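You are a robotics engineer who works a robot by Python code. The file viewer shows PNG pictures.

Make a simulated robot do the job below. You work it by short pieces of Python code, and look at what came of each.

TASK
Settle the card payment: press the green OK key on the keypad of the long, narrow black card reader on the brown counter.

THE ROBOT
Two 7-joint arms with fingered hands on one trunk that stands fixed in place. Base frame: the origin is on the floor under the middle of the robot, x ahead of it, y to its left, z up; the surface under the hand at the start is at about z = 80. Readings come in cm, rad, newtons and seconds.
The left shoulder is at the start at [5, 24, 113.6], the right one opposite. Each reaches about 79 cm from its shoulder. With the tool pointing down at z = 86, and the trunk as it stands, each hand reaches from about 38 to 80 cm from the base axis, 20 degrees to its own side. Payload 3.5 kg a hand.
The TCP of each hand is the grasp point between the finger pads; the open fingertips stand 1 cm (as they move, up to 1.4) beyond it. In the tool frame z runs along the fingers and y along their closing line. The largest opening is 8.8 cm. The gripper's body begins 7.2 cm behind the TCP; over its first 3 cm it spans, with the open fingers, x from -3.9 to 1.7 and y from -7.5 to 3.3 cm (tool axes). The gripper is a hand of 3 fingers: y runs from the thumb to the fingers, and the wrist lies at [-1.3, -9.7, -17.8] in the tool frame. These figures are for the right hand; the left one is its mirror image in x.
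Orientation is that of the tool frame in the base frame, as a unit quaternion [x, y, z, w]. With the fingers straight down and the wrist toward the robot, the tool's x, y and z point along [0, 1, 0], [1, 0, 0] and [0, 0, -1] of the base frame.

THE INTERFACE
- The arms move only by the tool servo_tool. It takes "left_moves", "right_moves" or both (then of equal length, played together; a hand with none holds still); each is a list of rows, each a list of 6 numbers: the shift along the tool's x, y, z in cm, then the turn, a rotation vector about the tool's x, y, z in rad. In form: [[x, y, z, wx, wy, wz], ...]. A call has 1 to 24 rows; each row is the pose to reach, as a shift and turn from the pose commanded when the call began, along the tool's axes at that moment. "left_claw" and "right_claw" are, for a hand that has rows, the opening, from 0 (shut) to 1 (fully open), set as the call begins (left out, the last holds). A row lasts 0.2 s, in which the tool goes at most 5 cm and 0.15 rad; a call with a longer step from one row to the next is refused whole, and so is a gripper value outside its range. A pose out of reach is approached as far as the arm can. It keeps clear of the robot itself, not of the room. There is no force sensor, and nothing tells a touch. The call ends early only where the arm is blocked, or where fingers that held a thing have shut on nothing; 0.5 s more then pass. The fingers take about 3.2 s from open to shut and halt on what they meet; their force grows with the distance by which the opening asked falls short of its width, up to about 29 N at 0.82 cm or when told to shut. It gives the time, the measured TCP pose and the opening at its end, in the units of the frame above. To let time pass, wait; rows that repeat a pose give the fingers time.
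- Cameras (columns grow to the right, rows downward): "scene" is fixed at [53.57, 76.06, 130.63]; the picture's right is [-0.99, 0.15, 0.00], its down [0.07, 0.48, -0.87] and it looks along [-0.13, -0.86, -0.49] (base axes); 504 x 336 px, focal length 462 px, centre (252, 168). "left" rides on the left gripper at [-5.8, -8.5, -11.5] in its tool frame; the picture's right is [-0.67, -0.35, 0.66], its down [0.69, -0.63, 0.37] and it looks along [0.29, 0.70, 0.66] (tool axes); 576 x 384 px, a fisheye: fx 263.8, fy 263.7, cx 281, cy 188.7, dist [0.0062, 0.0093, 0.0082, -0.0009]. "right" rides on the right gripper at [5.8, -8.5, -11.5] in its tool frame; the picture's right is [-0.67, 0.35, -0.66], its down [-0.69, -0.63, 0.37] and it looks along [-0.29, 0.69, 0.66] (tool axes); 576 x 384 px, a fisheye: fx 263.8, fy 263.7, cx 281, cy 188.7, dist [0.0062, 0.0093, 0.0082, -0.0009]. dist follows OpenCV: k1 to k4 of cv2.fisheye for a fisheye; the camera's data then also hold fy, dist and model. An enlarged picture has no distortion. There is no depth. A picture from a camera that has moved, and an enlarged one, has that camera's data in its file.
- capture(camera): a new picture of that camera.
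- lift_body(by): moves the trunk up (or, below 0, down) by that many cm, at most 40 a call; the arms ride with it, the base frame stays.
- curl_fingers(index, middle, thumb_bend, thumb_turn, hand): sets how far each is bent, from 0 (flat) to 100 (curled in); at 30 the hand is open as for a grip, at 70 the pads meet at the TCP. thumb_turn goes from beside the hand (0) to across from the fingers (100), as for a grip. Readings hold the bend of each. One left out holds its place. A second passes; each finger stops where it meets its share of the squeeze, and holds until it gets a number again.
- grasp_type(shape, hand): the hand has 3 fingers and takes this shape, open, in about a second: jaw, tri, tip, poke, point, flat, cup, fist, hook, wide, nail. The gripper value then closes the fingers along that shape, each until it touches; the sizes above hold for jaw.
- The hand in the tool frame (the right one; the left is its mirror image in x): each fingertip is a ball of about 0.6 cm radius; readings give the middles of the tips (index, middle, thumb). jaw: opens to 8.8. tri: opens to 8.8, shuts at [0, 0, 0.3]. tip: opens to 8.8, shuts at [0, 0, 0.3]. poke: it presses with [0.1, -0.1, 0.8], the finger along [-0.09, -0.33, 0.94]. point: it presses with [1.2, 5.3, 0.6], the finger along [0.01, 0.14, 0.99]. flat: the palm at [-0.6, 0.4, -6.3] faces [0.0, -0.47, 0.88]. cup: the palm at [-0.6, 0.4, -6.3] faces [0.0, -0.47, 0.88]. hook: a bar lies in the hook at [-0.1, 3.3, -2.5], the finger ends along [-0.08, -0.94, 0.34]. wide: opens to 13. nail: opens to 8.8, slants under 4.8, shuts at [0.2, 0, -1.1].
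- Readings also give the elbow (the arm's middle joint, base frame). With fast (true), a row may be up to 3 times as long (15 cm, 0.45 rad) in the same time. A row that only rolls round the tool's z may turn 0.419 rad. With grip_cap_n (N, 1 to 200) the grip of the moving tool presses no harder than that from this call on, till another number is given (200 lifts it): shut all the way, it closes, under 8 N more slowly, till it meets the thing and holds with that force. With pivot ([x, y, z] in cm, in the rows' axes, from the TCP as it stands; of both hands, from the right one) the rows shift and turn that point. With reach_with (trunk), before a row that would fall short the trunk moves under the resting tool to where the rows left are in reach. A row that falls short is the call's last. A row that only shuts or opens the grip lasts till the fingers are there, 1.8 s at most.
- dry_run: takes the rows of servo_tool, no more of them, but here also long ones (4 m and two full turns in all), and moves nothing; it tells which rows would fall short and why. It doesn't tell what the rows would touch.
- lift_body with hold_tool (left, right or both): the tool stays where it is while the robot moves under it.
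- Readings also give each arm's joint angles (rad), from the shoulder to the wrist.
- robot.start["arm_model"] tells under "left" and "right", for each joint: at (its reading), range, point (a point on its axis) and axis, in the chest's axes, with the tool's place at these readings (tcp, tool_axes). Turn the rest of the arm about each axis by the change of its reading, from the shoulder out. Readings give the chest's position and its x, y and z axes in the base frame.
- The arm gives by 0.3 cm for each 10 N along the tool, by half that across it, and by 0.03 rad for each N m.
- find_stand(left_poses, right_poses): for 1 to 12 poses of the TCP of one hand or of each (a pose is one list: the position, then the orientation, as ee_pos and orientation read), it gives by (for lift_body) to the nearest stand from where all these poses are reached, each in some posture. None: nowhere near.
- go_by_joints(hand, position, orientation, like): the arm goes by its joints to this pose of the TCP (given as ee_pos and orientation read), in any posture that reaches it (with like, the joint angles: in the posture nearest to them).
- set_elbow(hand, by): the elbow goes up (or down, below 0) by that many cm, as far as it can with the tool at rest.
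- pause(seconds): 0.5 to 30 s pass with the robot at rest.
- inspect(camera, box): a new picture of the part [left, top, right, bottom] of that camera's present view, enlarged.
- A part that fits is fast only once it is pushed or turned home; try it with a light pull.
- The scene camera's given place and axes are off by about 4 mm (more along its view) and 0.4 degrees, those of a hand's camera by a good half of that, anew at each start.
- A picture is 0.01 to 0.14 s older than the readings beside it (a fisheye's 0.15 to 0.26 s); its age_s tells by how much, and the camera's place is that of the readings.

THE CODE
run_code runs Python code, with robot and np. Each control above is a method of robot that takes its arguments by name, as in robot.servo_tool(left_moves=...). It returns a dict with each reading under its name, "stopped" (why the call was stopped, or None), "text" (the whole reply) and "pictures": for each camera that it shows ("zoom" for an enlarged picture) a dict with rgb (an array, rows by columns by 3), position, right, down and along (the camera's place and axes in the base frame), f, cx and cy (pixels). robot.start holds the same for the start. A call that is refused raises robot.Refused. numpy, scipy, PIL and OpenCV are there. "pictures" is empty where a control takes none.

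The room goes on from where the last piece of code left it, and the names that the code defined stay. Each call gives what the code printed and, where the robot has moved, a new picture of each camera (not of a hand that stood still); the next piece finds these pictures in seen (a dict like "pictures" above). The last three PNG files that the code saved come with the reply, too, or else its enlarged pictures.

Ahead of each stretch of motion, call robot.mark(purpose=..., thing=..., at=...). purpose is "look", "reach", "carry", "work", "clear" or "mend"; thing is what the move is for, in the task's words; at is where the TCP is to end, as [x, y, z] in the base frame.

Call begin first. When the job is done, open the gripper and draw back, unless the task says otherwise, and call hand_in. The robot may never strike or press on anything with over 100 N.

Request:
begin()

```text
The code runs in /workdir/runs/start0.
t: 0.0
left_ee_pos: [38.77, 38.73, 102.81]
left_orientation: [0.707, 0.707, -0.001, -0.001]
left_finger_gap: 8.76
left_shape: jaw
left_bend: [30.0, 30.0, 30.0, 97.0]
left_fingertips: [[-0.54, 4.87, 0.15], [0.85, 5.04, 0.3], [-0.02, -5.01, 0.09]]
left_joint angles: [-0.225, 1.504, 0.67, 2.299, 1.812, -1.56, 1.115]
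left_elbow: [5.33, 54.22, 113.19]
right_ee_pos: [40.46, 0.64, 100.13]
right_orientation: [0.707, 0.707, -0.001, -0.001]
right_finger_gap: 8.74
right_shape: jaw
right_bend: [30.0, 30.0, 30.0, 97.0]
right_fingertips: [[0.46, 4.88, 0.24], [-0.8, 5.03, 0.33], [-0.02, -5.03, 0.08]]
right_joint angles: [2.365, 0.646, -1.868, 2.187, -2.215, 1.342, -1.412]
right_elbow: [31.28, -24.31, 134.76]
trunk travel left (down, up): [-21.7, 23.8]
chest position: [1.76, 0.13, 113.96]
chest axes: [[0.9884, -0.0002, -0.1517], [0.0, 1.0, -0.0016], [0.1517, 0.0016, 0.9884]]
at 0 s; pictures: scene, right, left
```

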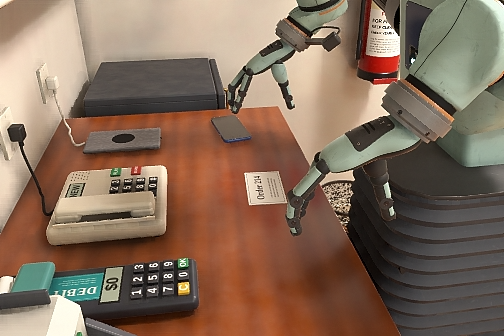

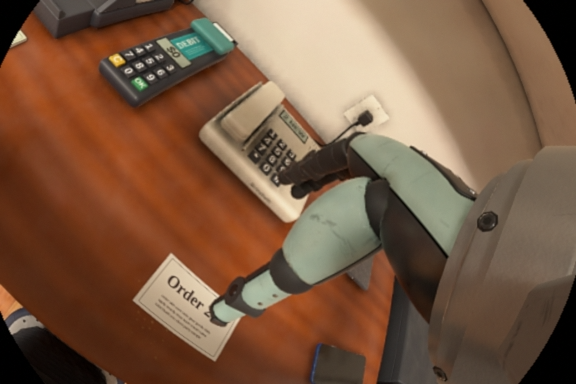

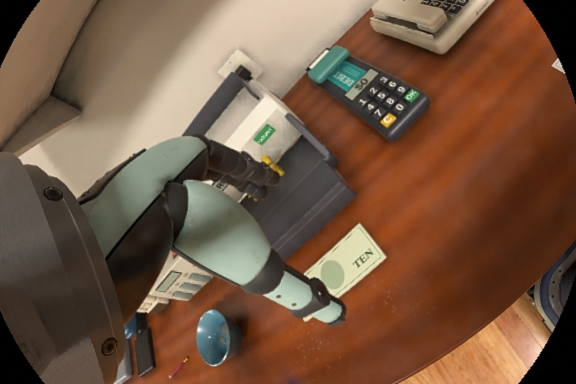

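```python
from PIL import Image
P0=robot.start['pictures']
for k,v in P0.items():
    print(k,{a:b for a,b in v.items() if a!='rgb'})
zs=robot.inspect(camera='scene',box=[110,240,215,320])['pictures']['zoom']
zl=robot.inspect(camera='left',box=[345,60,445,150])['pictures']['zoom']
zr=robot.inspect(camera='right',box=[90,30,190,115])['pictures']['zoom']
for z in (zs,zl,zr): print(z['rgb'].shape,{a:b for a,b in z.items() if a!='rgb'})
print(robot.start.keys())
print(robot.start['arm_model'])
```

```text
scene {'position': array([ 53.57,  76.06, 130.63]), 'right': array([-0.9886,  0.1507,  0.    ]), 'down': array([ 0.0733,  0.481 , -0.8737]), 'along': array([-0.1316, -0.8637, -0.4865]), 'f': 461.6, 'cx': 252.0, 'cy': 168.0, 'age_s': 0.029}
right {'position': array([ 32.07,   6.45, 111.67]), 'right': array([ 0.3499, -0.6707,  0.6541]), 'down': array([-0.6297, -0.6853, -0.3659]), 'along': array([ 0.6936, -0.2838, -0.6621]), 'f': 263.8, 'cx': 281.0, 'cy': 188.7, 'fy': 263.7, 'dist': array([ 0.0062,  0.0093,  0.0082, -0.0009]), 'model': 'fisheye', 'age_s': 0.217}
left {'position': array([ 30.29,  32.77, 114.35]), 'right': array([-0.3492, -0.6704, -0.6547]), 'down': array([-0.6293,  0.6854, -0.3662]), 'along': array([ 0.6943,  0.2842, -0.6613]), 'f': 263.8, 'cx': 281.0, 'cy': 188.7, 'fy': 263.7, 'dist': array([ 0.0062,  0.0093,  0.0082, -0.0009]), 'model': 'fisheye', 'age_s': 0.177}
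(336, 504, 3) {'position': array([ 53.57,  76.06, 130.63]), 'right': array([-0.9886,  0.1507,  0.    ]), 'down': array([ 0.0733,  0.481 , -0.8737]), 'along': array([-0.1316, -0.8637, -0.4865]), 'f': 1938.6, 'cx': 627.9, 'cy': -302.4, 'age_s': 0.029}
(576, 576, 3) {'position': array([ 30.29,  32.77, 114.35]), 'right': array([-0.3492, -0.6704, -0.6547]), 'down': array([-0.6293,  0.6854, -0.3662]), 'along': array([ 0.6943,  0.2842, -0.6613]), 'f': 1079.2, 'cx': -269.3, 'cy': 700.9, 'age_s': 0.177}
(576, 576, 3) {'position': array([ 32.07,   6.45, 111.67]), 'right': array([ 0.3499, -0.6707,  0.6541]), 'down': array([-0.6297, -0.6853, -0.3659]), 'along': array([ 0.6936, -0.2838, -0.6621]), 'f': 881.6, 'cx': 901.2, 'cy': 794.0, 'age_s': 0.217}
dict_keys(['stopped', 'text', 't', 'left_ee_pos', 'left_orientation', 'left_finger_gap', 'left_shape', 'left_bend', 'left_fingertips', 'left_joint angles', 'left_elbow', 'right_ee_pos', 'right_orientation', 'right_finger_gap', 'right_shape', 'right_bend', 'right_fingertips', 'right_joint angles', 'right_elbow', 'trunk travel left (down, up)', 'chest position', 'chest axes', 'pictures', 'arm_model'])
{'left': {'at': [-0.22445, 1.50378, 0.67021, 2.29877, 1.81218, -1.5598, 1.11527], 'range': [[-1.15192, 2.96706], [-0.40143, 2.56563], [-2.56563, 2.56563], [0.03491, 2.51327], [-2.86234, 2.86234], [-2.86234, 2.86234], [-3.00197, 3.00197]], 'point': [[3.71, 17.12, 0.12], [3.27, 23.84, 0.17], [2.55, 32.83, -0.34], [3.44, 54.09, -0.27], [11.56, 51.03, 3.82], [25.54, 39.57, 10.96], [29.48, 39.57, 7.13]], 'axis': [[0.0009, -0.9549, -0.297], [0.9754, 0.0664, -0.2103], [0.08, -0.9952, 0.057], [0.4448, -0.0155, -0.8955], [-0.7191, 0.5897, -0.3675], [-0.9006, -0.3807, -0.2096], [-0.7169, -0.0016, 0.6971]], 'slides': [False, False, False, False, False,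 False, False], 'tcp': [37.83, 38.33, -5.13], 'tool_axes': [[-0.0002, 1.0, 0.0021], [0.9882, -0.0001, 0.153], [0.153, 0.0021, -0.9882]]}, 'right': {'at': [2.36527, 0.64664, -1.86733, 2.1862, -2.21535, 1.34181, -1.41127], 'range': [[-1.15192, 2.96706], [-0.40143, 2.56563], [-2.56563, 2.56563], [0.03491, 2.51327], [-2.86234, 2.86234], [-2.86234, 2.86234], [-3.00197, 3.00197]], 'point': [[3.72, -17.48, 0.06], [5.11, -23.22, 3.32], [11.05, -24.37, 10.03], [26.17, -24.54, 25.0], [28.23, -16.24, 20.65], [27.78, -1.04, 8.55], [31.73, -1.02, 4.71]], 'axis': [[-0.0005, -0.9558, 0.294], [0.7151, -0.2059, -0.6681], [0.6573, -0.1273, 0.7428], [-0.6143, 0.4804, 0.626], [-0.0231, 0.782, -0.6228], [-0.2379, -0.1337, -0.962], [0.7165, 0.0032, -0.6976]], 'slides': [False, False, False, False, False, False, False], 'tcp': [40.07, 0.3, -7.55], 'tool_axes': [[-0.0005, 1.0, 0.0041], [0.9883, -0.0001, 0.1524], [0.1524, 0.0041, -0.9883]]}}
at 0 s; pictures: 002_zoom.png, 003_zoom.png, 004_zoom.png
```

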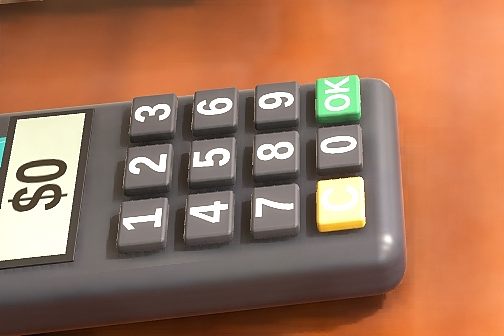

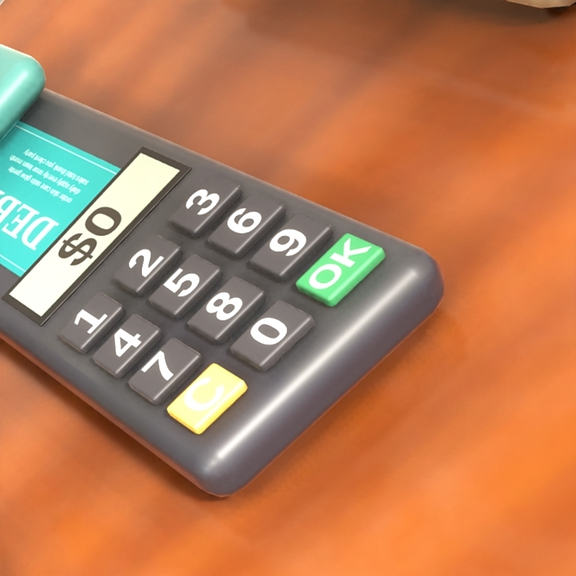

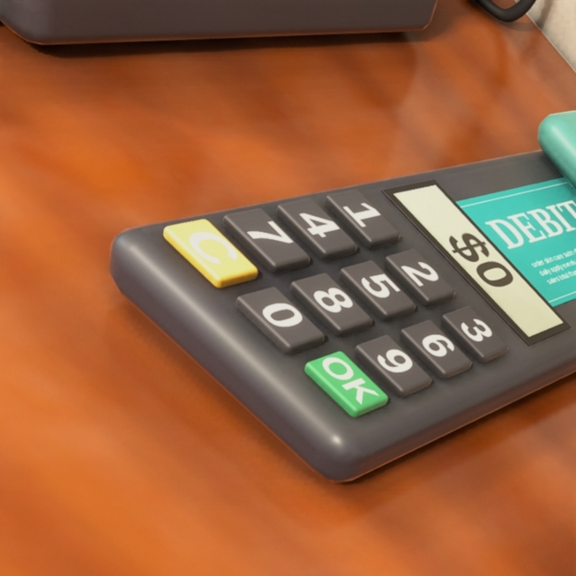

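```python
def ray(p,u,v):
    d=p['right']*(u-p['cx'])/p['f']+p['down']*(v-p['cy'])/p['f']+p['along']
    return np.array(p['position']),d/np.linalg.norm(d)
def tri(rs):
    A=np.zeros((3,3));b=np.zeros(3)
    for o,d in rs:
        M=np.eye(3)-np.outer(d,d);A+=M;b+=M@o
    x=np.linalg.solve(A,b)
    return x,[round(float(np.linalg.norm(np.cross(x-o,d))),2) for o,d in rs]
pts={'OK':[(338,95),(340,268),(346,381)],'C':[(341,201),(206,397),(210,250)],'0':[(339,145),(269,331),(282,315)],'9':[(276,100),(289,242),(397,361)],'3':[(153,112),(203,202),(479,330)],'1':[(142,221),(89,321),(362,213)],'5':[(211,158),(182,283),(378,285)]}
for k,v in pts.items():
    rs=[ray(z,*q) for z,q in zip((zs,zl,zr),v)]
    print(k,tri(rs),tri(rs[1:]),tri(rs[:2])[0],tri([rs[0],rs[2]])[0])
zs2=robot.inspect(camera='scene',box=[155,245,205,290])['pictures']['zoom']
zl2=robot.inspect(camera='left',box=[390,75,436,121])['pictures']['zoom']
zr2=robot.inspect(camera='right',box=[118,60,164,106])['pictures']['zoom']
```

```text
OK (array([55.77719409, 20.44736921, 83.95560787]), [0.25, 0.37, 0.16]) (array([55.40594622, 20.3407111 , 84.49018283]), [0.15, 0.15]) [55.92534448 20.2226815  83.75851913] [55.77656466 20.64074679 83.80419637]
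C (array([55.82498202, 25.78554834, 83.87679669]), [0.27, 0.39, 0.17]) (array([55.43775742, 25.58698044, 84.4514263 ]), [0.15, 0.15]) [55.97327842 25.58625863 83.66587042] [55.80870852 26.01548508 83.74330124]
0 (array([55.84543453, 23.11514824, 84.01082033]), [0.29, 0.4, 0.14]) (array([55.49489745, 22.95590956, 84.559892  ]), [0.16, 0.16]) [55.97647751 22.92726505 83.82997586] [55.82837668 23.32541056 83.85297908]
9 (array([58.03669455, 20.42769937, 84.03322946]), [0.28, 0.37, 0.12]) (array([57.67718255, 20.31362751, 84.55056877]), [0.14, 0.14]) [58.15866004 20.23588231 83.8585339 ] [58.03589012 20.61480711 83.88240455]
3 (array([62.39832244, 20.41748814, 84.02325729]), [0.27, 0.35, 0.1]) (array([62.01758181, 20.31122994, 84.50212361]), [0.13, 0.13]) [62.5123105  20.25165793 83.87532149] [62.39916502 20.58619554 83.88616831]
1 (array([62.40004503, 25.83921404, 83.94822397]), [0.25, 0.38, 0.18]) (array([61.89541337, 25.65013775, 84.5103979 ]), [0.16, 0.16]) [62.57320992 25.64067317 83.76254107] [62.39145373 26.0539014  83.82566043]
5 (array([60.22295795, 23.14646702, 84.01019243]), [0.26, 0.4, 0.18]) (array([59.76525791, 22.99516246, 84.57005323]), [0.18, 0.18]) [60.38835699 22.94410924 83.83907825] [60.21285598 23.35283423 83.85797927]
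at 0 s; pictures: 005_zoom.png, 006_zoom.png, 007_zoom.png
```

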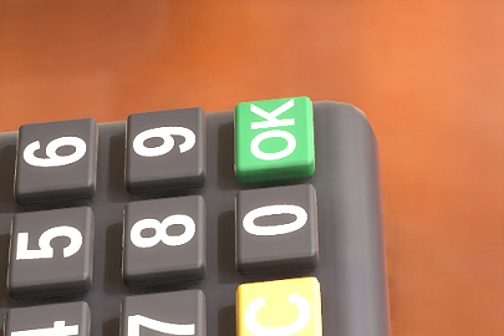

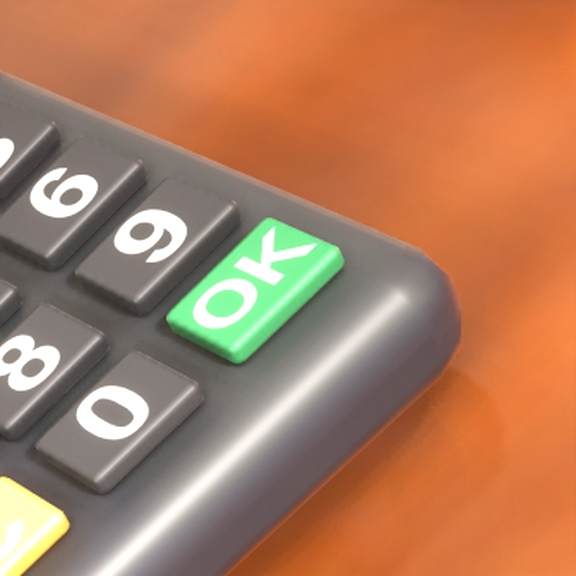

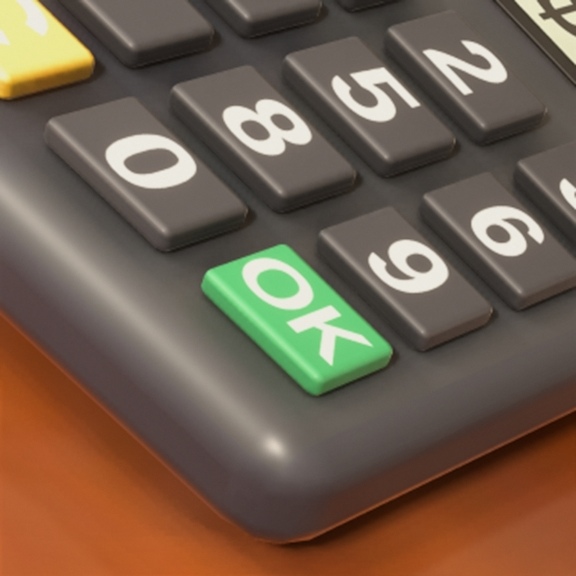

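```python
import cv2
from scipy.spatial.transform import Rotation as Rot
def fray(p,u,v):
    if p.get('model')=='fisheye':
        K=np.array([[p['f'],0,p['cx']],[0,p['fy'],p['cy']],[0,0,1]])
        x,y=cv2.fisheye.undistortPoints(np.array([[[u,v]]],float),K,np.array(p['dist']))[0,0]
        d=p['right']*x+p['down']*y+p['along']
        return np.array(p['position']),d/np.linalg.norm(d)
    return ray(p,u,v)
def onz(r,z):
    o,d=r;return o+d*(z-o[2])/d[2]
for q in [(355,196),(280,263),(335,160),(305,322),(386,257)]:
    print(q,onz(fray(P0['left'],*q),80),onz(fray(P0['left'],*q),86))
rs0=[ray(zs2,274,130),ray(zl2,255,283),ray(zr2,297,311)]
print(tri(rs0),tri(rs0[1:]))
def rows_to(p0,R0,p1,R1,n,ease=True):
    rv=Rot.from_matrix(R0.T@R1).as_rotvec(); d=R0.T@(np.array(p1)-np.array(p0))
    out=[]
    for i in range(1,n+1):
        s=i/n
        if ease: s=s*s*(3-2*s)
        out.append([float(a) for a in np.r_[d*s,rv*s]])
    return out
p0=np.array(robot.start['left_ee_pos']);R0=Rot.from_quat(robot.start['left_orientation']).as_matrix()
Rd=np.array([[0,1,0],[1,0,0],[0,0,-1.]])
R1=Rot.from_euler('y',-12,degrees=True).as_matrix()@Rd
print(R1@np.array([0.09,-0.33,0.94]))
print(robot.dry_run(left_moves=rows_to(p0,R0,[55.7,20.4,89],R1,10)+rows_to(p0,R0,[55.7,20.4,84],R1,1))['text'])
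```

```text
(355, 196) [53.28260159 37.18585987 80.        ] [49.26642664 36.41453063 86.        ]
(280, 263) [53.3612983  54.56031875 80.        ] [49.3313772  50.75414954 86.        ]
(335, 160) [61.65052531 35.88107437 80.        ] [56.17270429 35.33765527 86.        ]
(305, 322) [41.79083235 54.83220283 80.        ] [39.78195334 50.97854295 86.        ]
(386, 257) [42.38723584 38.93926982 80.        ] [40.27418154 37.86166811 86.        ]
(array([55.77520493, 20.43162839, 83.99880265]), [0.26, 0.39, 0.17]) (array([55.38009666, 20.32018528, 84.56274549]), [0.16, 0.16])
[-0.12735172  0.09       -0.9880696 ]
every row is in reach
left fingertips at the last pose, as now bent (base frame): [[60.3, 19.7, 85.1], [60.4, 21.1, 85.0], [50.6, 20.2, 83.1]]
at 0 s; pictures: scene
```

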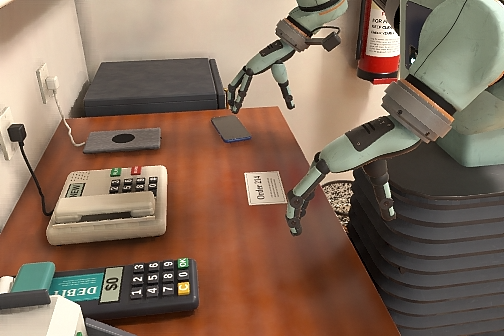

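```python
robot.mark(purpose='reach',thing='green OK key of the card reader',at=[55.6,20.4,87.5])
r=robot.grasp_type(shape='poke',hand='left')
print(r['text'])
```

```text
t: 1.6
left_ee_pos: [38.78, 38.75, 102.82]
left_orientation: [0.707, 0.707, -0.001, -0.001]
left_finger_gap: 0.0
left_shape: poke
left_bend: [65.0, 89.0, 100.0, 94.0]
left_fingertips: [[-0.07, 0.68, 0.3], [0.69, -0.26, -3.4], [-0.89, 0.2, -3.23]]
left_joint angles: [-0.225, 1.504, 0.67, 2.297, 1.815, -1.56, 1.114]
left_elbow: [5.33, 54.22, 113.19]
right_ee_pos: [40.45, 0.66, 100.09]
right_orientation: [0.707, 0.707, -0.001, 0.0]
right_finger_gap: 8.76
right_shape: jaw
right_bend: [30.0, 30.0, 30.0, 97.0]
right_fingertips: [[0.46, 4.88, 0.24], [-0.8, 5.03, 0.33], [-0.02, -5.03, 0.08]]
right_joint angles: [2.365, 0.646, -1.868, 2.185, -2.215, 1.342, -1.412]
right_elbow: [31.25, -24.13, 134.89]
trunk travel left (down, up): [-21.7, 23.8]
chest position: [1.76, 0.13, 113.96]
chest axes: [[0.9884, -0.0002, -0.1516], [0.0, 1.0, -0.0016], [0.1516, 0.0016, 0.9884]]
at 2 s; pictures: scene, left
```

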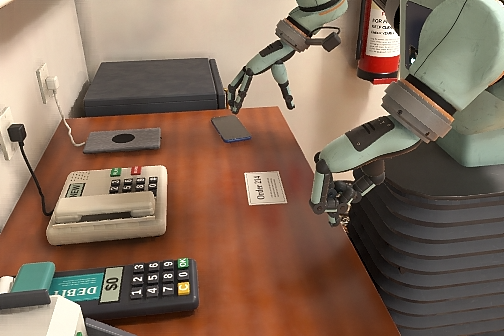

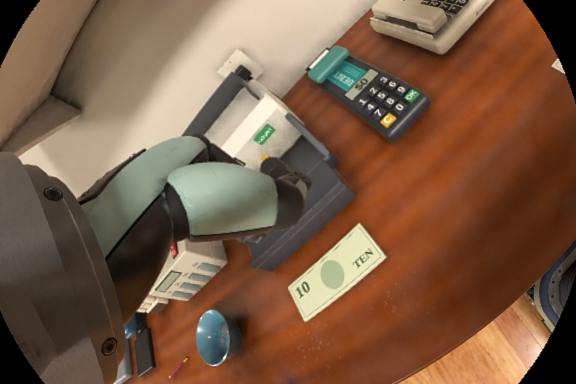

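```python
a=robot.inspect(camera='left',box=[240,130,340,230])
print(a['text'])
b=robot.inspect(camera='scene',box=[290,160,390,240])
def proj(p,X):
    d=np.array(X)-p['position']
    return (p['cx']+p['f']*(d@p['right'])/(d@p['along']),p['cy']+p['f']*(d@p['down'])/(d@p['along']))
p0=np.array(r['left_ee_pos']);R0=Rot.from_quat(r['left_orientation']).as_matrix()
for t in (r['left_fingertips'][0],[-0.1,-0.1,0.8]):
    X=p0+R0@np.array(t)
    print(X,proj(a['pictures']['zoom'],X),proj(b['pictures']['zoom'],X))
print(a.keys())
```

```text
5.59 times; it has an f, cx and cy of its own
[ 39.45914862  38.68       102.51807758] (np.float64(290.94696023112886), np.float64(581.7231676584147)) (np.float64(219.57024903334545), np.float64(258.490981338566))
[ 38.67773732  38.65       102.02028609] (np.float64(350.0276083229645), np.float64(646.7407876439268)) (np.float64(247.86994162919265), np.float64(271.3715573209544))
dict_keys(['stopped', 'text', '5.59 times; it has an f, cx and cy of its own', 'pictures'])
at 2 s; pictures: 012_zoom.png, 013_zoom.png
```

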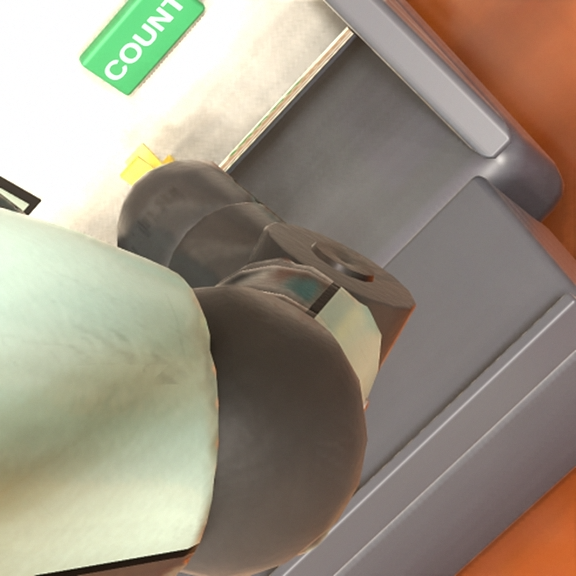

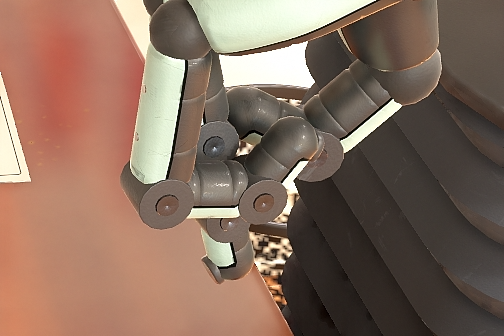

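```python
key=np.array([55.65,20.4,84.2])
R1=Rot.from_euler('y',-10,degrees=True).as_matrix()@Rd
tipc=np.array([-0.07,0.4,0.3])
p1=key+np.array([0,0,0.6+2.5])-R1@tipc
n=12;rv=Rot.from_matrix(R0.T@R1).as_rotvec()
c=np.array([p1[0]-2,p1[1]+2,99.])
rows=[]
for i in range(1,n+1):
    s=i/n;s=s*s*(3-2*s)
    p=(1-s)**2*p0+2*s*(1-s)*c+s*s*p1
    rows.append([float(x) for x in np.r_[R0.T@(p-p0),rv*s]])
print(p1,np.linalg.norm(np.diff(np.array([[0]*6]+rows)[:,:3],axis=0),axis=1).round(1))
robot.mark(purpose='reach',thing='green OK key of the card reader',at=[float(x) for x in p1])
r=robot.servo_tool(left_moves=rows)
print(r['text'])
zs3=robot.inspect(camera='scene',box=[140,215,230,290])['pictures']['zoom']
zr3=robot.inspect(camera='right',box=[115,50,185,120])['pictures']['zoom']
zl3=robot.inspect(camera='left',box=[260,170,410,320])['pictures']['zoom']
```

```text
[55.20398245 20.47       87.52598305] [0.9 2.3 3.3 3.8 4.  3.8 3.4 3.  2.5 1.9 1.3 0.5]
t: 5.3
left_ee_pos: [54.82, 20.14, 87.71]
left_orientation: [0.705, 0.704, 0.06, 0.062]
left_finger_gap: 0.0
left_shape: poke
left_bend: [71.0, 93.0, 100.0, 100.0]
left_fingertips: [[-0.26, -0.17, 0.23], [0.72, -0.29, -3.87], [-0.49, -0.32, -3.52]]
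left_joint angles: [0.785, 0.925, -0.705, 2.005, 0.885, -1.546, 1.497]
left_elbow: [24.61, 44.19, 100.22]
right_ee_pos: [40.45, 0.63, 100.15]
right_orientation: [0.707, 0.707, -0.001, 0.0]
right_finger_gap: 8.76
right_shape: jaw
right_bend: [30.0, 30.0, 30.0, 97.0]
right_fingertips: [[0.46, 4.88, 0.24], [-0.8, 5.03, 0.33], [-0.02, -5.03, 0.08]]
right_joint angles: [2.365, 0.644, -1.864, 2.187, -2.213, 1.346, -1.414]
right_elbow: [31.56, -24.17, 134.71]
left joints allow a turn about the tool's z of: [5.061, -1.745]
trunk travel left (down, up): [-21.7, 23.8]
chest position: [1.81, 0.07, 113.92]
chest axes: [[0.9883, -0.0001, -0.1523], [0.0, 1.0, -0.001], [0.1523, 0.0009, 0.9883]]
at 5 s; pictures: scene, left, 015_zoom.png, 016_zoom.png, 017_zoom.png
```

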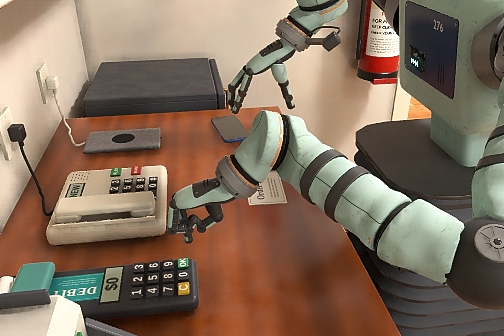

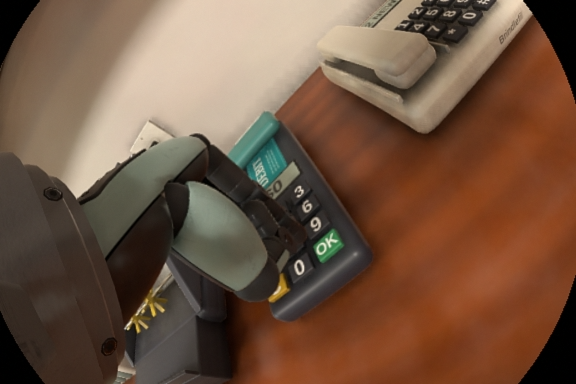

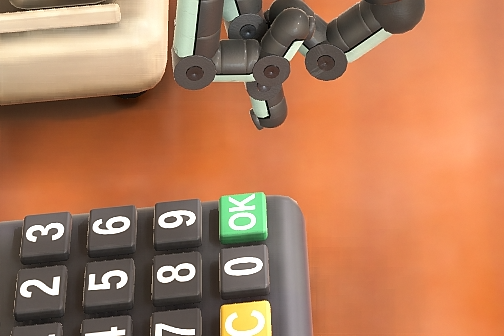

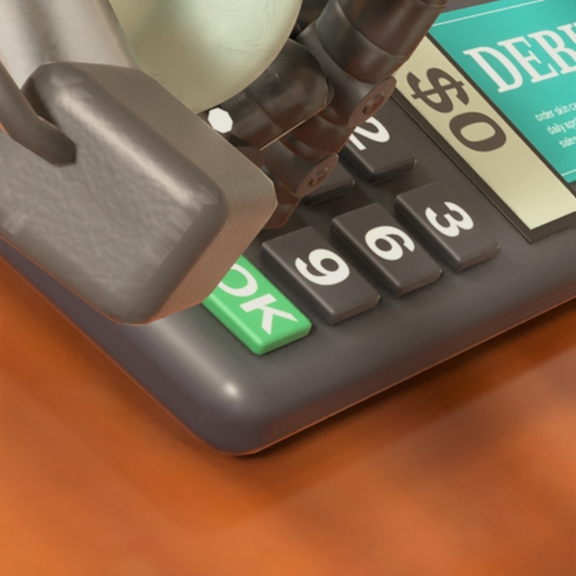

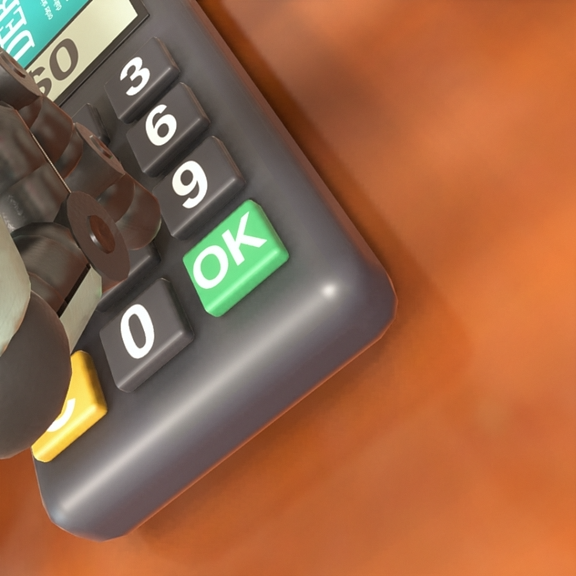

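```python
pc=np.array(r['left_ee_pos']);Rc=Rot.from_quat(r['left_orientation']).as_matrix()
print('cam from pose',pc+Rc@np.array([-5.8,-8.5,-11.5]),r['pictures']['left']['position'],zl3['position'],seen['left']['position'])
print('cam tool at start',Rot.from_quat(robot.start['left_orientation']).as_matrix().T@(P0['left']['position']-np.array(robot.start['left_ee_pos'])), Rc.T@(zl3['position']-pc))
T=pc+Rc@np.array(r['left_fingertips'][0])
print('tip',T,[np.round(proj(z,T)) for z in (zs3,zr3,zl3)])
print('key proj',[np.round(proj(z,key)) for z in (zs3,zr3,zl3)])
k3=ray(zl3,233,254)
print(tri([rs0[1],k3]),tri([rs0[1],rs0[2],k3]),tri(rs0+[k3]),tri([rs0[0],k3]))
for z in (83.8,84,84.2,84.4): print(onz(k3,z),onz(rs0[0],z),onz(rs0[1],z),onz(rs0[2],z))
zs4=robot.inspect(camera='scene',box=[160,220,215,276])['pictures']['zoom']
zl4=robot.inspect(camera='left',box=[275,205,350,280])['pictures']['zoom']
from PIL import ImageDraw
for nm,z in (('s',zs4),('l',zl4)):
    im=Image.fromarray(z['rgb']);im=im.resize((im.width*2,im.height*2),Image.LANCZOS);d=ImageDraw.Draw(im)
    for X,rad in ((T,0.6),(key,0.1)):
        u,v=np.array(proj(z,X))*2;q=2*rad*z['f']/((X-z['position'])@z['along'])
        d.ellipse([u-q,v-q,u+q,v+q],outline='cyan')
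    im.save(nm+'.png')
```

```text
Traceback (most recent call last):
  File "code7", line 2, in <module>
    print('cam from pose',pc+Rc@np.array([-5.8,-8.5,-11.5]),r['pictures']['left']['position'],zl3['position'],seen['left']['position'])
                                                            ~~~~~~~~~~~~~^^^^^^^^
KeyError: 'left'
at 5 s; pictures: none, as the robot has not moved
```

```python
print('cam from pose',pc+Rc@np.array([-5.8,-8.5,-11.5]),zl3['position'],seen['left']['position'])
print('cam tool at start',Rot.from_quat(robot.start['left_orientation']).as_matrix().T@(P0['left']['position']-np.array(robot.start['left_ee_pos'])), Rc.T@(zl3['position']-pc))
T=pc+Rc@np.array(r['left_fingertips'][0])
print('tip',T,[np.round(proj(z,T)) for z in (zs3,zr3,zl3)])
print('key proj',[np.round(proj(z,key)) for z in (zs3,zr3,zl3)])
k3=ray(zl3,233,254)
print(tri([rs0[1],k3]),tri([rs0[1],rs0[2],k3]),tri(rs0+[k3]),tri([rs0[0],k3]),sep='\n')
for z in (83.8,84,84.2,84.4): print(onz(k3,z),onz(rs0[0],z),onz(rs0[1],z),onz(rs0[2],z))
zs4=robot.inspect(camera='scene',box=[160,220,215,276])['pictures']['zoom']
zl4=robot.inspect(camera='left',box=[275,205,350,280])['pictures']['zoom']
from PIL import ImageDraw
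for nm,z in (('s',zs4),('l',zl4)):
    im=Image.fromarray(z['rgb']);im=im.resize((im.width*2,im.height*2),Image.LANCZOS);d=ImageDraw.Draw(im)
    for X,rad in ((T,0.6),(key,0.1)):
        u,v=np.array(proj(z,X))*2;q=2*rad*z['f']/((X-z['position'])@z['along'])
        d.ellipse([u-q,v-q,u+q,v+q],outline='cyan')
    im.save(nm+'.png')
```

```text
cam from pose [44.46028918 14.38373778 97.59341221] [44.6  14.4  97.69] [44.6  14.4  97.69]
cam tool at start [ -5.96        -8.51261098 -11.51596519] [ -5.78376732  -8.34578551 -11.57118403]
tip [54.69163321 19.87952319 87.45490433] [array([267., 111.]), array([278., 224.]), array([143., 239.])]
key proj [array([245., 199.]), array([255., 297.]), array([216., 280.])]
(array([56.20294145, 19.96861272, 83.8212152 ]), [0.02, 0.02])
(array([55.6974455 , 20.1393213 , 84.25960994]), [0.12, 0.39, 0.37])
(array([55.90361936, 20.25778606, 83.89245814]), [0.31, 0.28, 0.39, 0.39])
(array([56.01123373, 20.09995754, 83.61798302]), [0.29, 0.29])
[56.2006846  19.97295815 83.8       ] [55.77296053 20.59434941 83.8       ] [56.24107941 19.9557755  83.8       ] [55.81666337 20.6556832  83.8       ]
[56.03364811 19.89271397 84.        ] [55.7635522  20.83123026 84.        ] [56.07118691 20.03966568 84.        ] [55.64625316 20.55374073 84.        ]
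[55.86661161 19.81246979 84.2       ] [55.75414387 21.06811111 84.2       ] [55.90129441 20.12355585 84.2       ] [55.47584294 20.45179826 84.2       ]
[55.69957512 19.73222561 84.4       ] [55.74473554 21.30499196 84.4       ] [55.73140191 20.20744603 84.4       ] [55.30543273 20.34985579 84.4       ]
at 5 s; pictures: s.png, l.png
```

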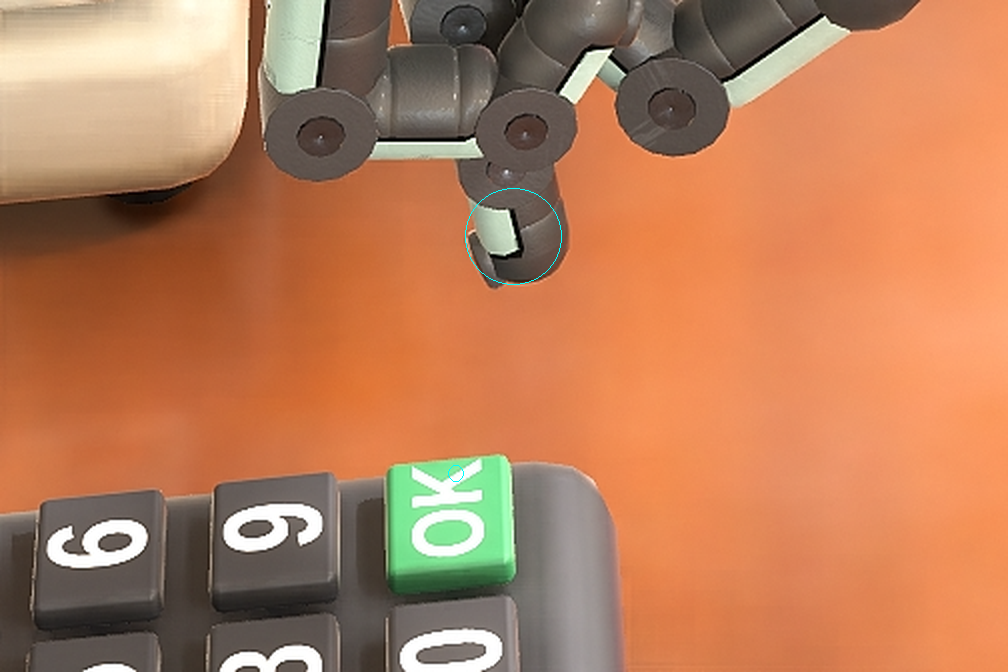

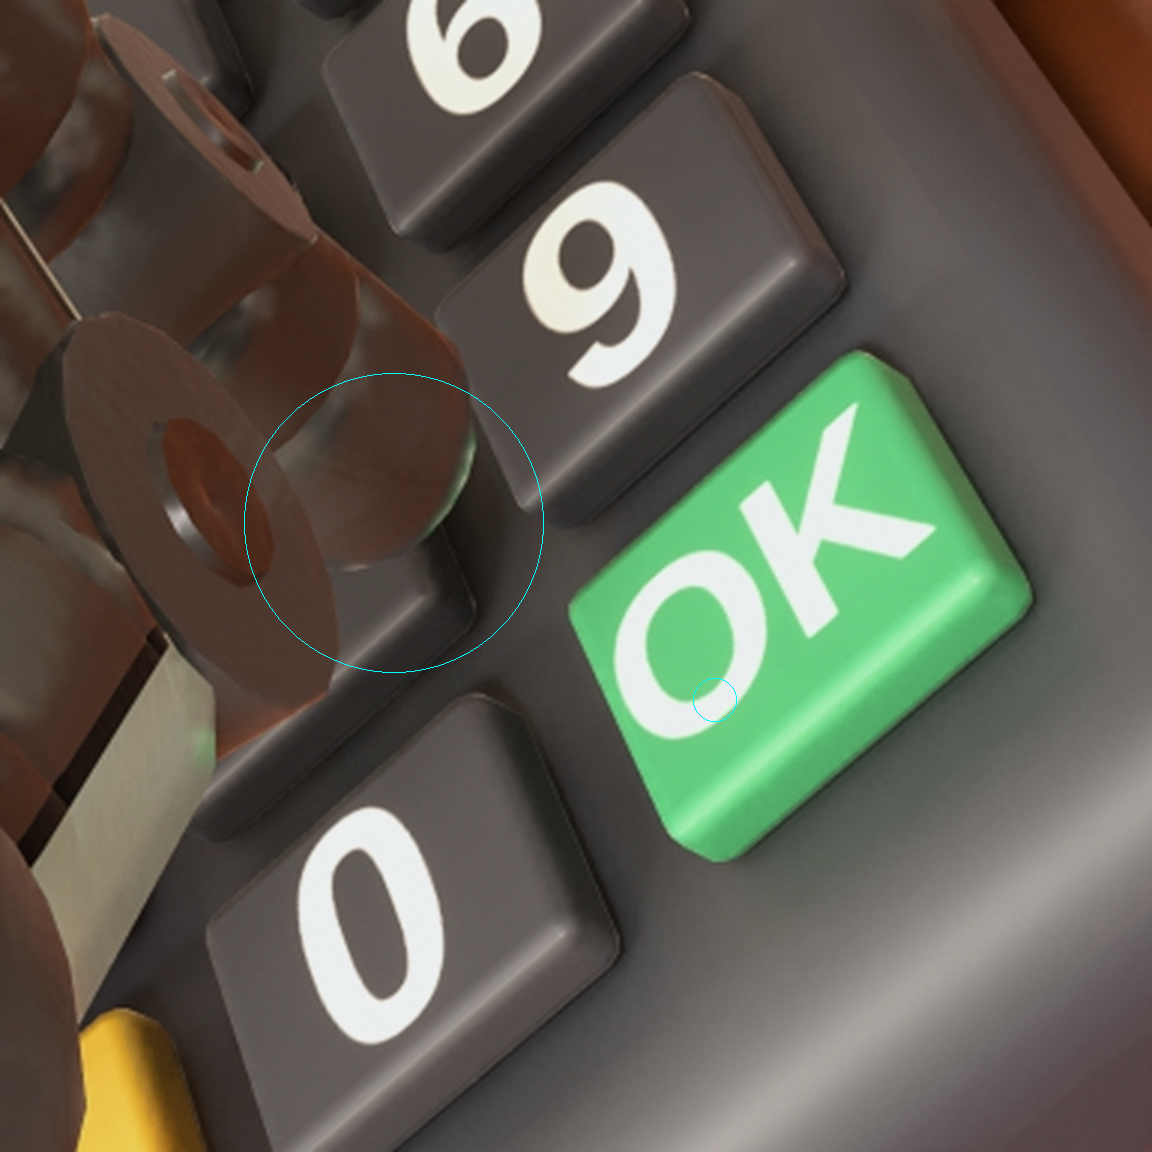

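```python
d=np.array([0.95,0.15,-2.4])
robot.mark(purpose='reach',thing='green OK key of the card reader',at=[float(x) for x in pc+d])
r=robot.servo_tool(left_moves=rows_to(np.zeros(3),R1,d,R1,4))
print(r['text'])
def look(key):
    global zs4,zl4,T,pc,Rc
    pc=np.array(r['left_ee_pos']);Rc=Rot.from_quat(r['left_orientation']).as_matrix()
    T=pc+Rc@np.array(r['left_fingertips'][0])
    zs4=robot.inspect(camera='scene',box=[160,228,215,284])['pictures']['zoom']
    zl4=robot.inspect(camera='left',box=[265,200,340,275])['pictures']['zoom']
    print('tip',T,'cam',pc+Rc@np.array([-5.8,-8.5,-11.5]),zl4['position'])
    for nm,z in (('s',zs4),('l',zl4)):
        im=Image.fromarray(z['rgb']);im=im.resize((im.width*2,im.height*2),Image.LANCZOS);dd=ImageDraw.Draw(im)
        for X,rad in ((T,0.6),(key,0.05)):
            u,v=np.array(proj(z,X))*2;q=2*rad*z['f']/((X-z['position'])@z['along'])
            dd.ellipse([u-q,v-q,u+q,v+q],outline='cyan')
        im.save(nm+'.png')
key=np.array([55.9,20.15,83.55])
look(key)
```

```text
t: 6.6
left_ee_pos: [56.03, 20.23, 85.26]
left_orientation: [0.705, 0.704, 0.06, 0.062]
left_finger_gap: 0.0
left_shape: poke
left_bend: [71.0, 93.0, 100.0, 100.0]
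left_fingertips: [[-0.26, -0.17, 0.23], [0.72, -0.29, -3.87], [-0.49, -0.32, -3.52]]
left_joint angles: [0.77, 0.892, -0.728, 1.927, 0.812, -1.461, 1.452]
left_elbow: [24.7, 43.75, 99.12]
right_ee_pos: [40.45, 0.63, 100.15]
right_orientation: [0.707, 0.707, -0.001, 0.0]
right_finger_gap: 8.76
right_shape: jaw
right_bend: [30.0, 30.0, 30.0, 97.0]
right_fingertips: [[0.46, 4.88, 0.24], [-0.8, 5.03, 0.33], [-0.02, -5.03, 0.08]]
right_joint angles: [2.365, 0.644, -1.864, 2.187, -2.213, 1.347, -1.414]
right_elbow: [31.56, -24.17, 134.71]
left joints allow a turn about the tool's z of: [4.887, -1.92]
trunk travel left (down, up): [-21.7, 23.8]
chest position: [1.82, 0.07, 113.92]
chest axes: [[0.9883, -0.0001, -0.1523], [0.0, 1.0, -0.0009], [0.1523, 0.0009, 0.9883]]
tip [55.90163321 19.96952319 85.00490433] cam [45.67028918 14.47373778 95.14341221] [45.64 14.71 95.33]
at 7 s; pictures: scene, left, s.png, l.png
```

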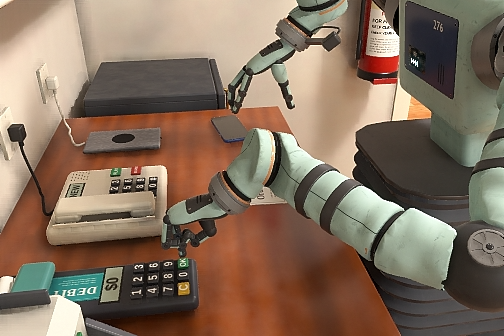

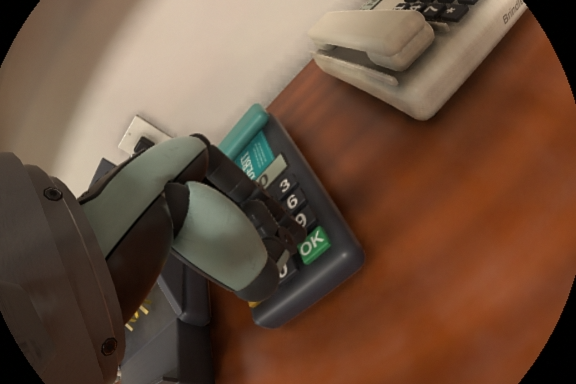

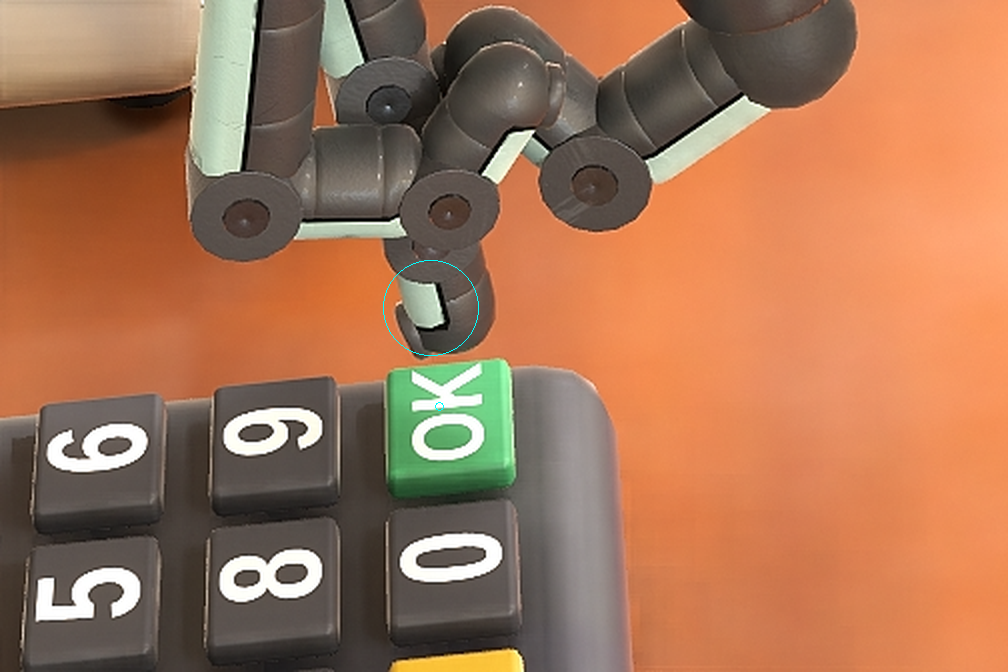

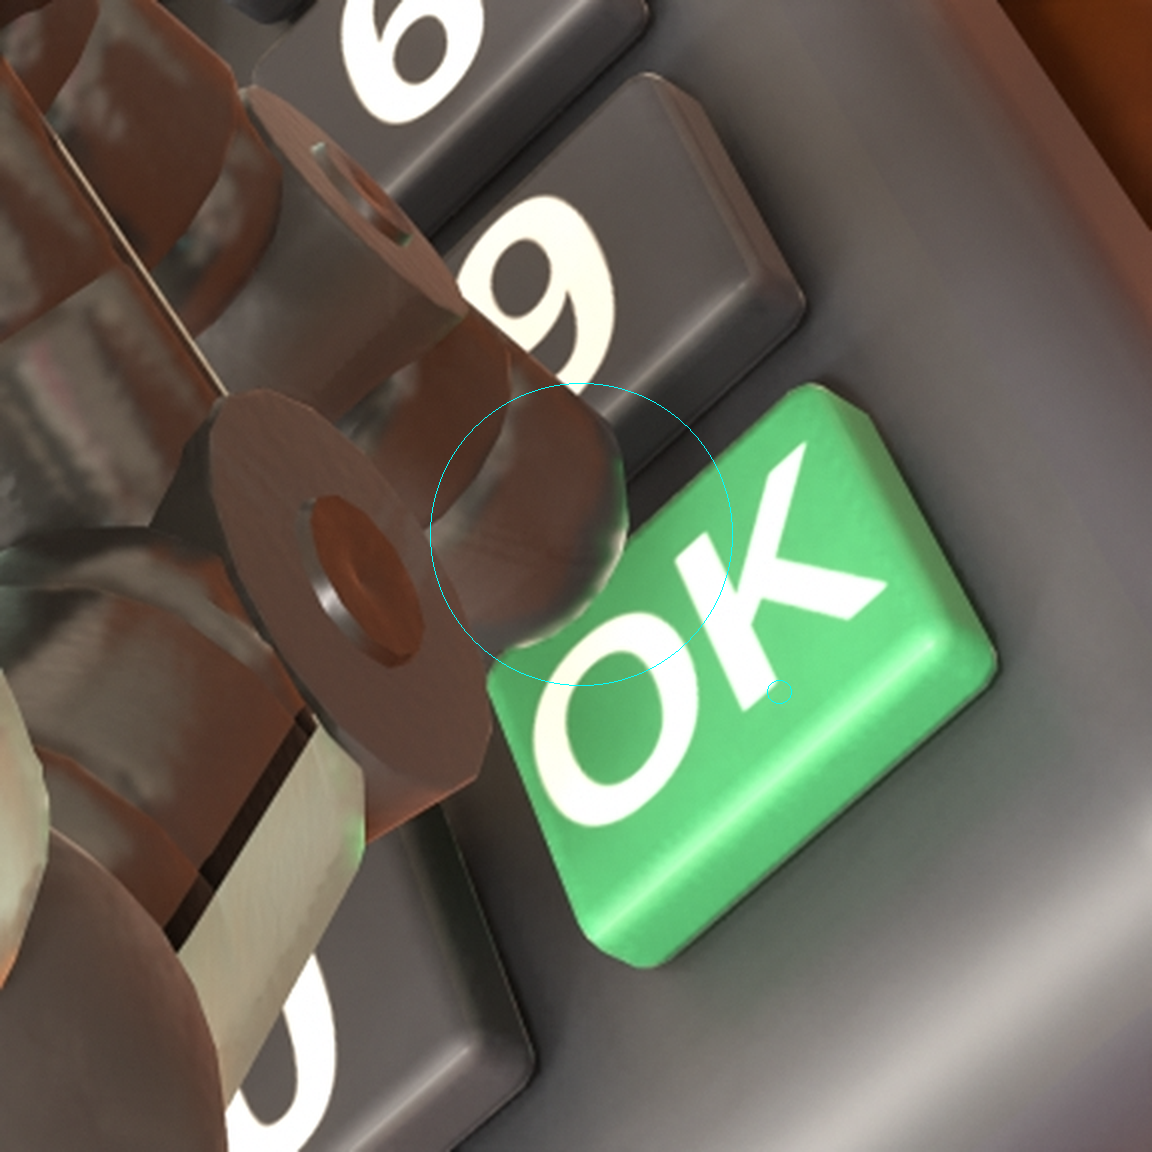

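```python
zs_before=zs4
d=np.array([-0.08,0.08,-1.3])
robot.mark(purpose='work',thing='green OK key of the card reader',at=[float(x) for x in pc+d])
r=robot.servo_tool(left_moves=rows_to(np.zeros(3),R1,d,R1,4))
print(r['text'])
look(key)
z=robot.inspect(camera='scene',box=[20,225,220,330])['pictures']['zoom'];Image.fromarray(z['rgb']).save('w.png')
```

```text
t: 7.8
left_ee_pos: [55.98, 20.39, 84.14]
left_orientation: [0.705, 0.704, 0.06, 0.062]
left_finger_gap: 0.0
left_shape: poke
left_bend: [71.0, 93.0, 100.0, 100.0]
left_fingertips: [[-0.25, 0.0, 0.25], [0.72, -0.29, -3.87], [-0.49, -0.32, -3.52]]
left_joint angles: [0.75, 0.881, -0.738, 1.908, 0.773, -1.426, 1.443]
left_elbow: [24.14, 43.43, 98.56]
right_ee_pos: [40.41, 0.62, 100.16]
right_orientation: [0.707, 0.707, -0.001, 0.0]
right_finger_gap: 8.76
right_shape: jaw
right_bend: [30.0, 30.0, 30.0, 97.0]
right_fingertips: [[0.46, 4.88, 0.24], [-0.8, 5.03, 0.33], [-0.02, -5.03, 0.08]]
right_joint angles: [2.365, 0.644, -1.864, 2.185, -2.215, 1.346, -1.414]
right_elbow: [31.56, -24.17, 134.71]
left joints allow a turn about the tool's z of: [4.887, -1.92]
trunk travel left (down, up): [-21.7, 23.8]
chest position: [1.89, 0.1, 114.17]
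chest axes: [[0.9884, -0.0001, -0.1517], [0.0, 1.0, -0.0009], [0.1517, 0.0008, 0.9884]]
tip [56.02255713 20.13926631 83.89439563] cam [45.62028918 14.63373778 94.02341221] [45.7  14.57 94.  ]
at 8 s; pictures: scene, left, s.png, l.png, w.png
```

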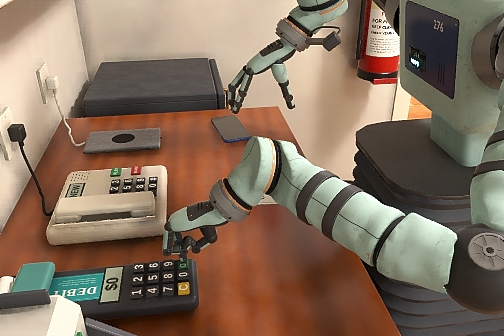

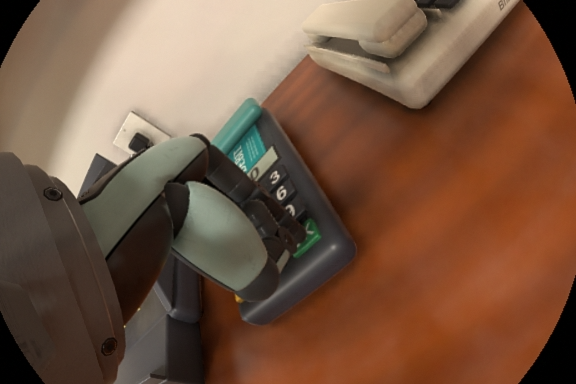

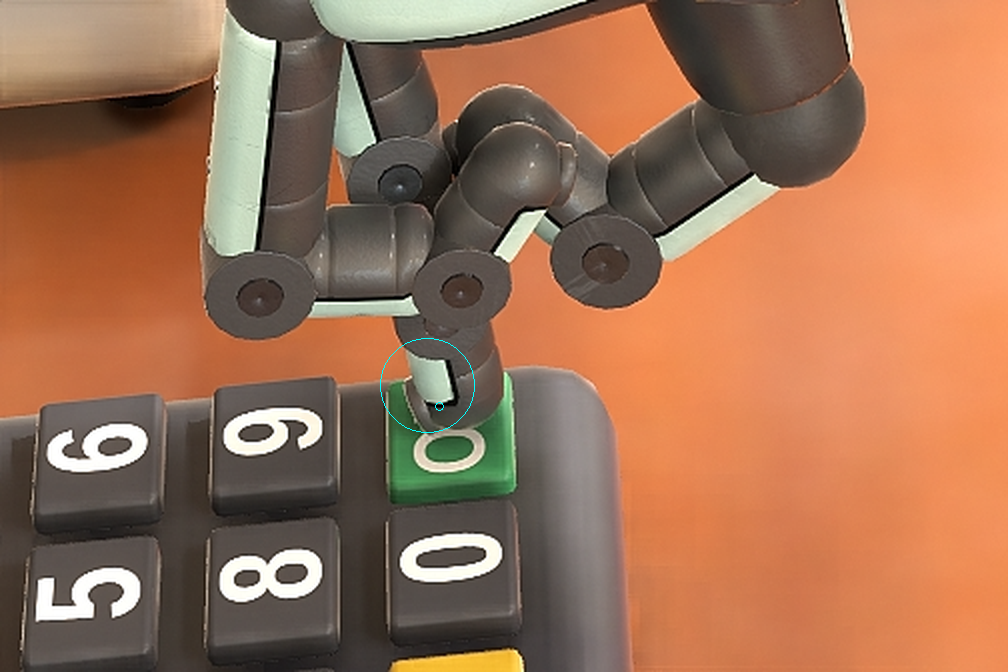

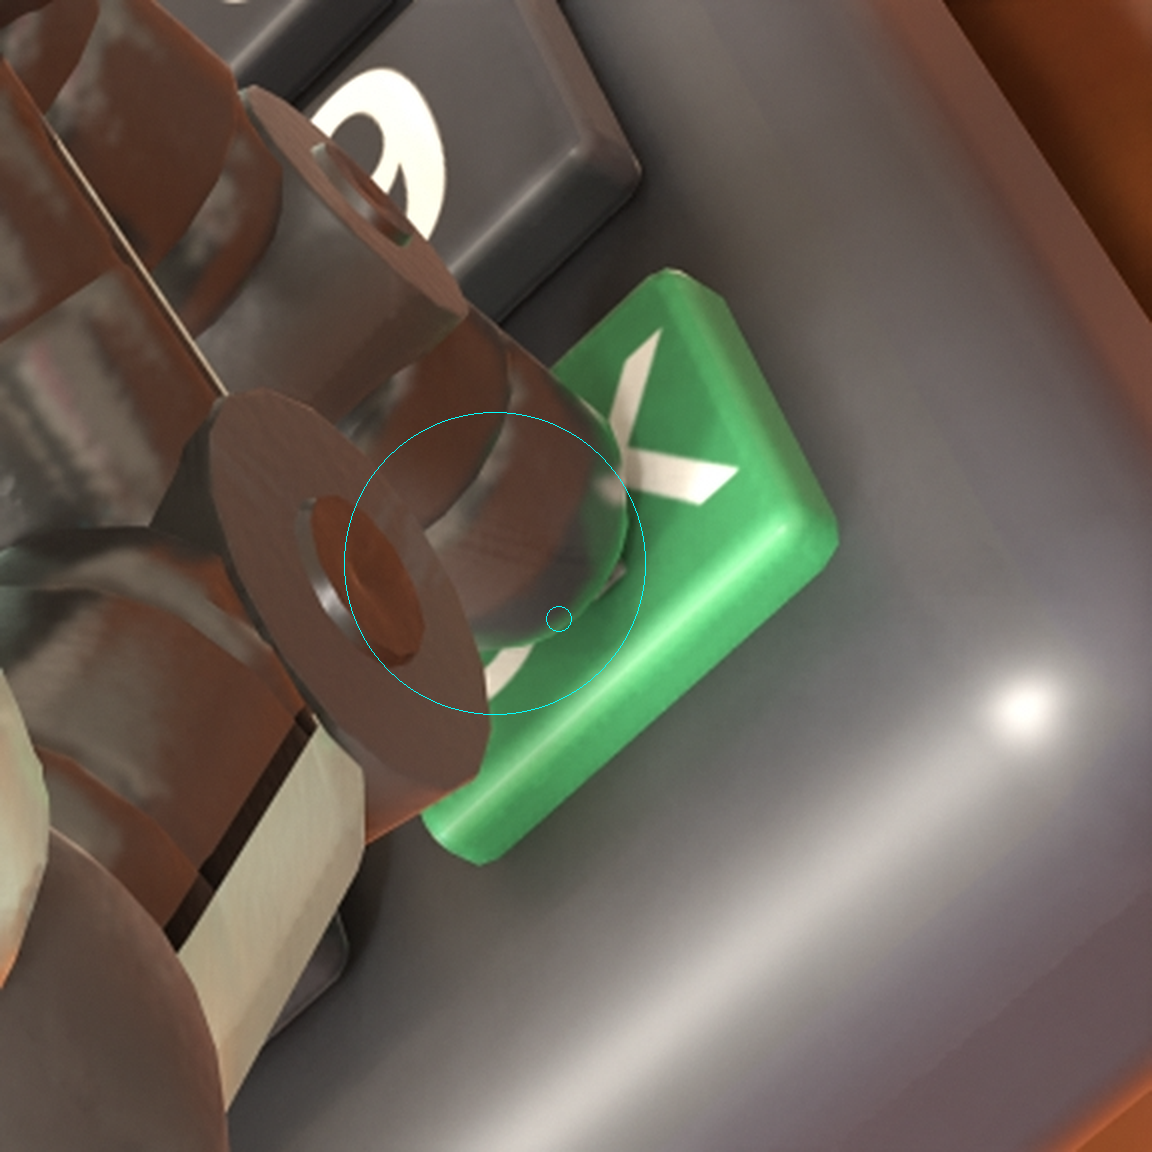

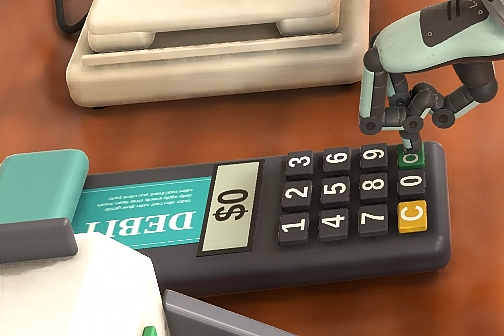

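```python
zs_mid=zs4
d=np.array([0,0,-0.32])
robot.mark(purpose='work',thing='green OK key of the card reader',at=[float(x) for x in pc+d])
r=robot.servo_tool(left_moves=rows_to(np.zeros(3),R1,d,R1,2))
print(r['text'])
look(key)
z=robot.inspect(camera='scene',box=[20,225,220,330])['pictures']['zoom'];Image.fromarray(z['rgb']).save('w.png')
```

```text
t: 8.6
left_ee_pos: [55.81, 20.34, 84.2]
left_orientation: [0.705, 0.703, 0.061, 0.063]
left_finger_gap: 0.0
left_shape: poke
left_bend: [71.0, 93.0, 100.0, 100.0]
left_fingertips: [[-0.17, -0.06, 0.26], [0.72, -0.29, -3.87], [-0.49, -0.32, -3.52]]
left_joint angles: [0.749, 0.881, -0.738, 1.909, 0.771, -1.424, 1.443]
left_elbow: [24.14, 43.43, 98.56]
right_ee_pos: [40.39, 0.56, 100.27]
right_orientation: [0.707, 0.707, -0.001, 0.0]
right_finger_gap: 8.76
right_shape: jaw
right_bend: [30.0, 30.0, 30.0, 97.0]
right_fingertips: [[0.46, 4.88, 0.24], [-0.8, 5.03, 0.33], [-0.02, -5.03, 0.08]]
right_joint angles: [2.363, 0.644, -1.864, 2.185, -2.215, 1.346, -1.414]
right_elbow: [31.12, -24.15, 134.7]
left joints allow a turn about the tool's z of: [4.887, -1.92]
trunk travel left (down, up): [-21.7, 23.8]
chest position: [1.75, 0.14, 113.93]
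chest axes: [[0.9885, -0.0001, -0.1511], [0.0, 1.0, -0.0007], [0.1511, 0.0007, 0.9885]]
tip [55.79584413 20.16935811 83.93395309] cam [45.4131558  14.59717192 94.05218535] [45.57 14.65 94.04]
at 9 s; pictures: scene, s.png, l.png, w.png
```

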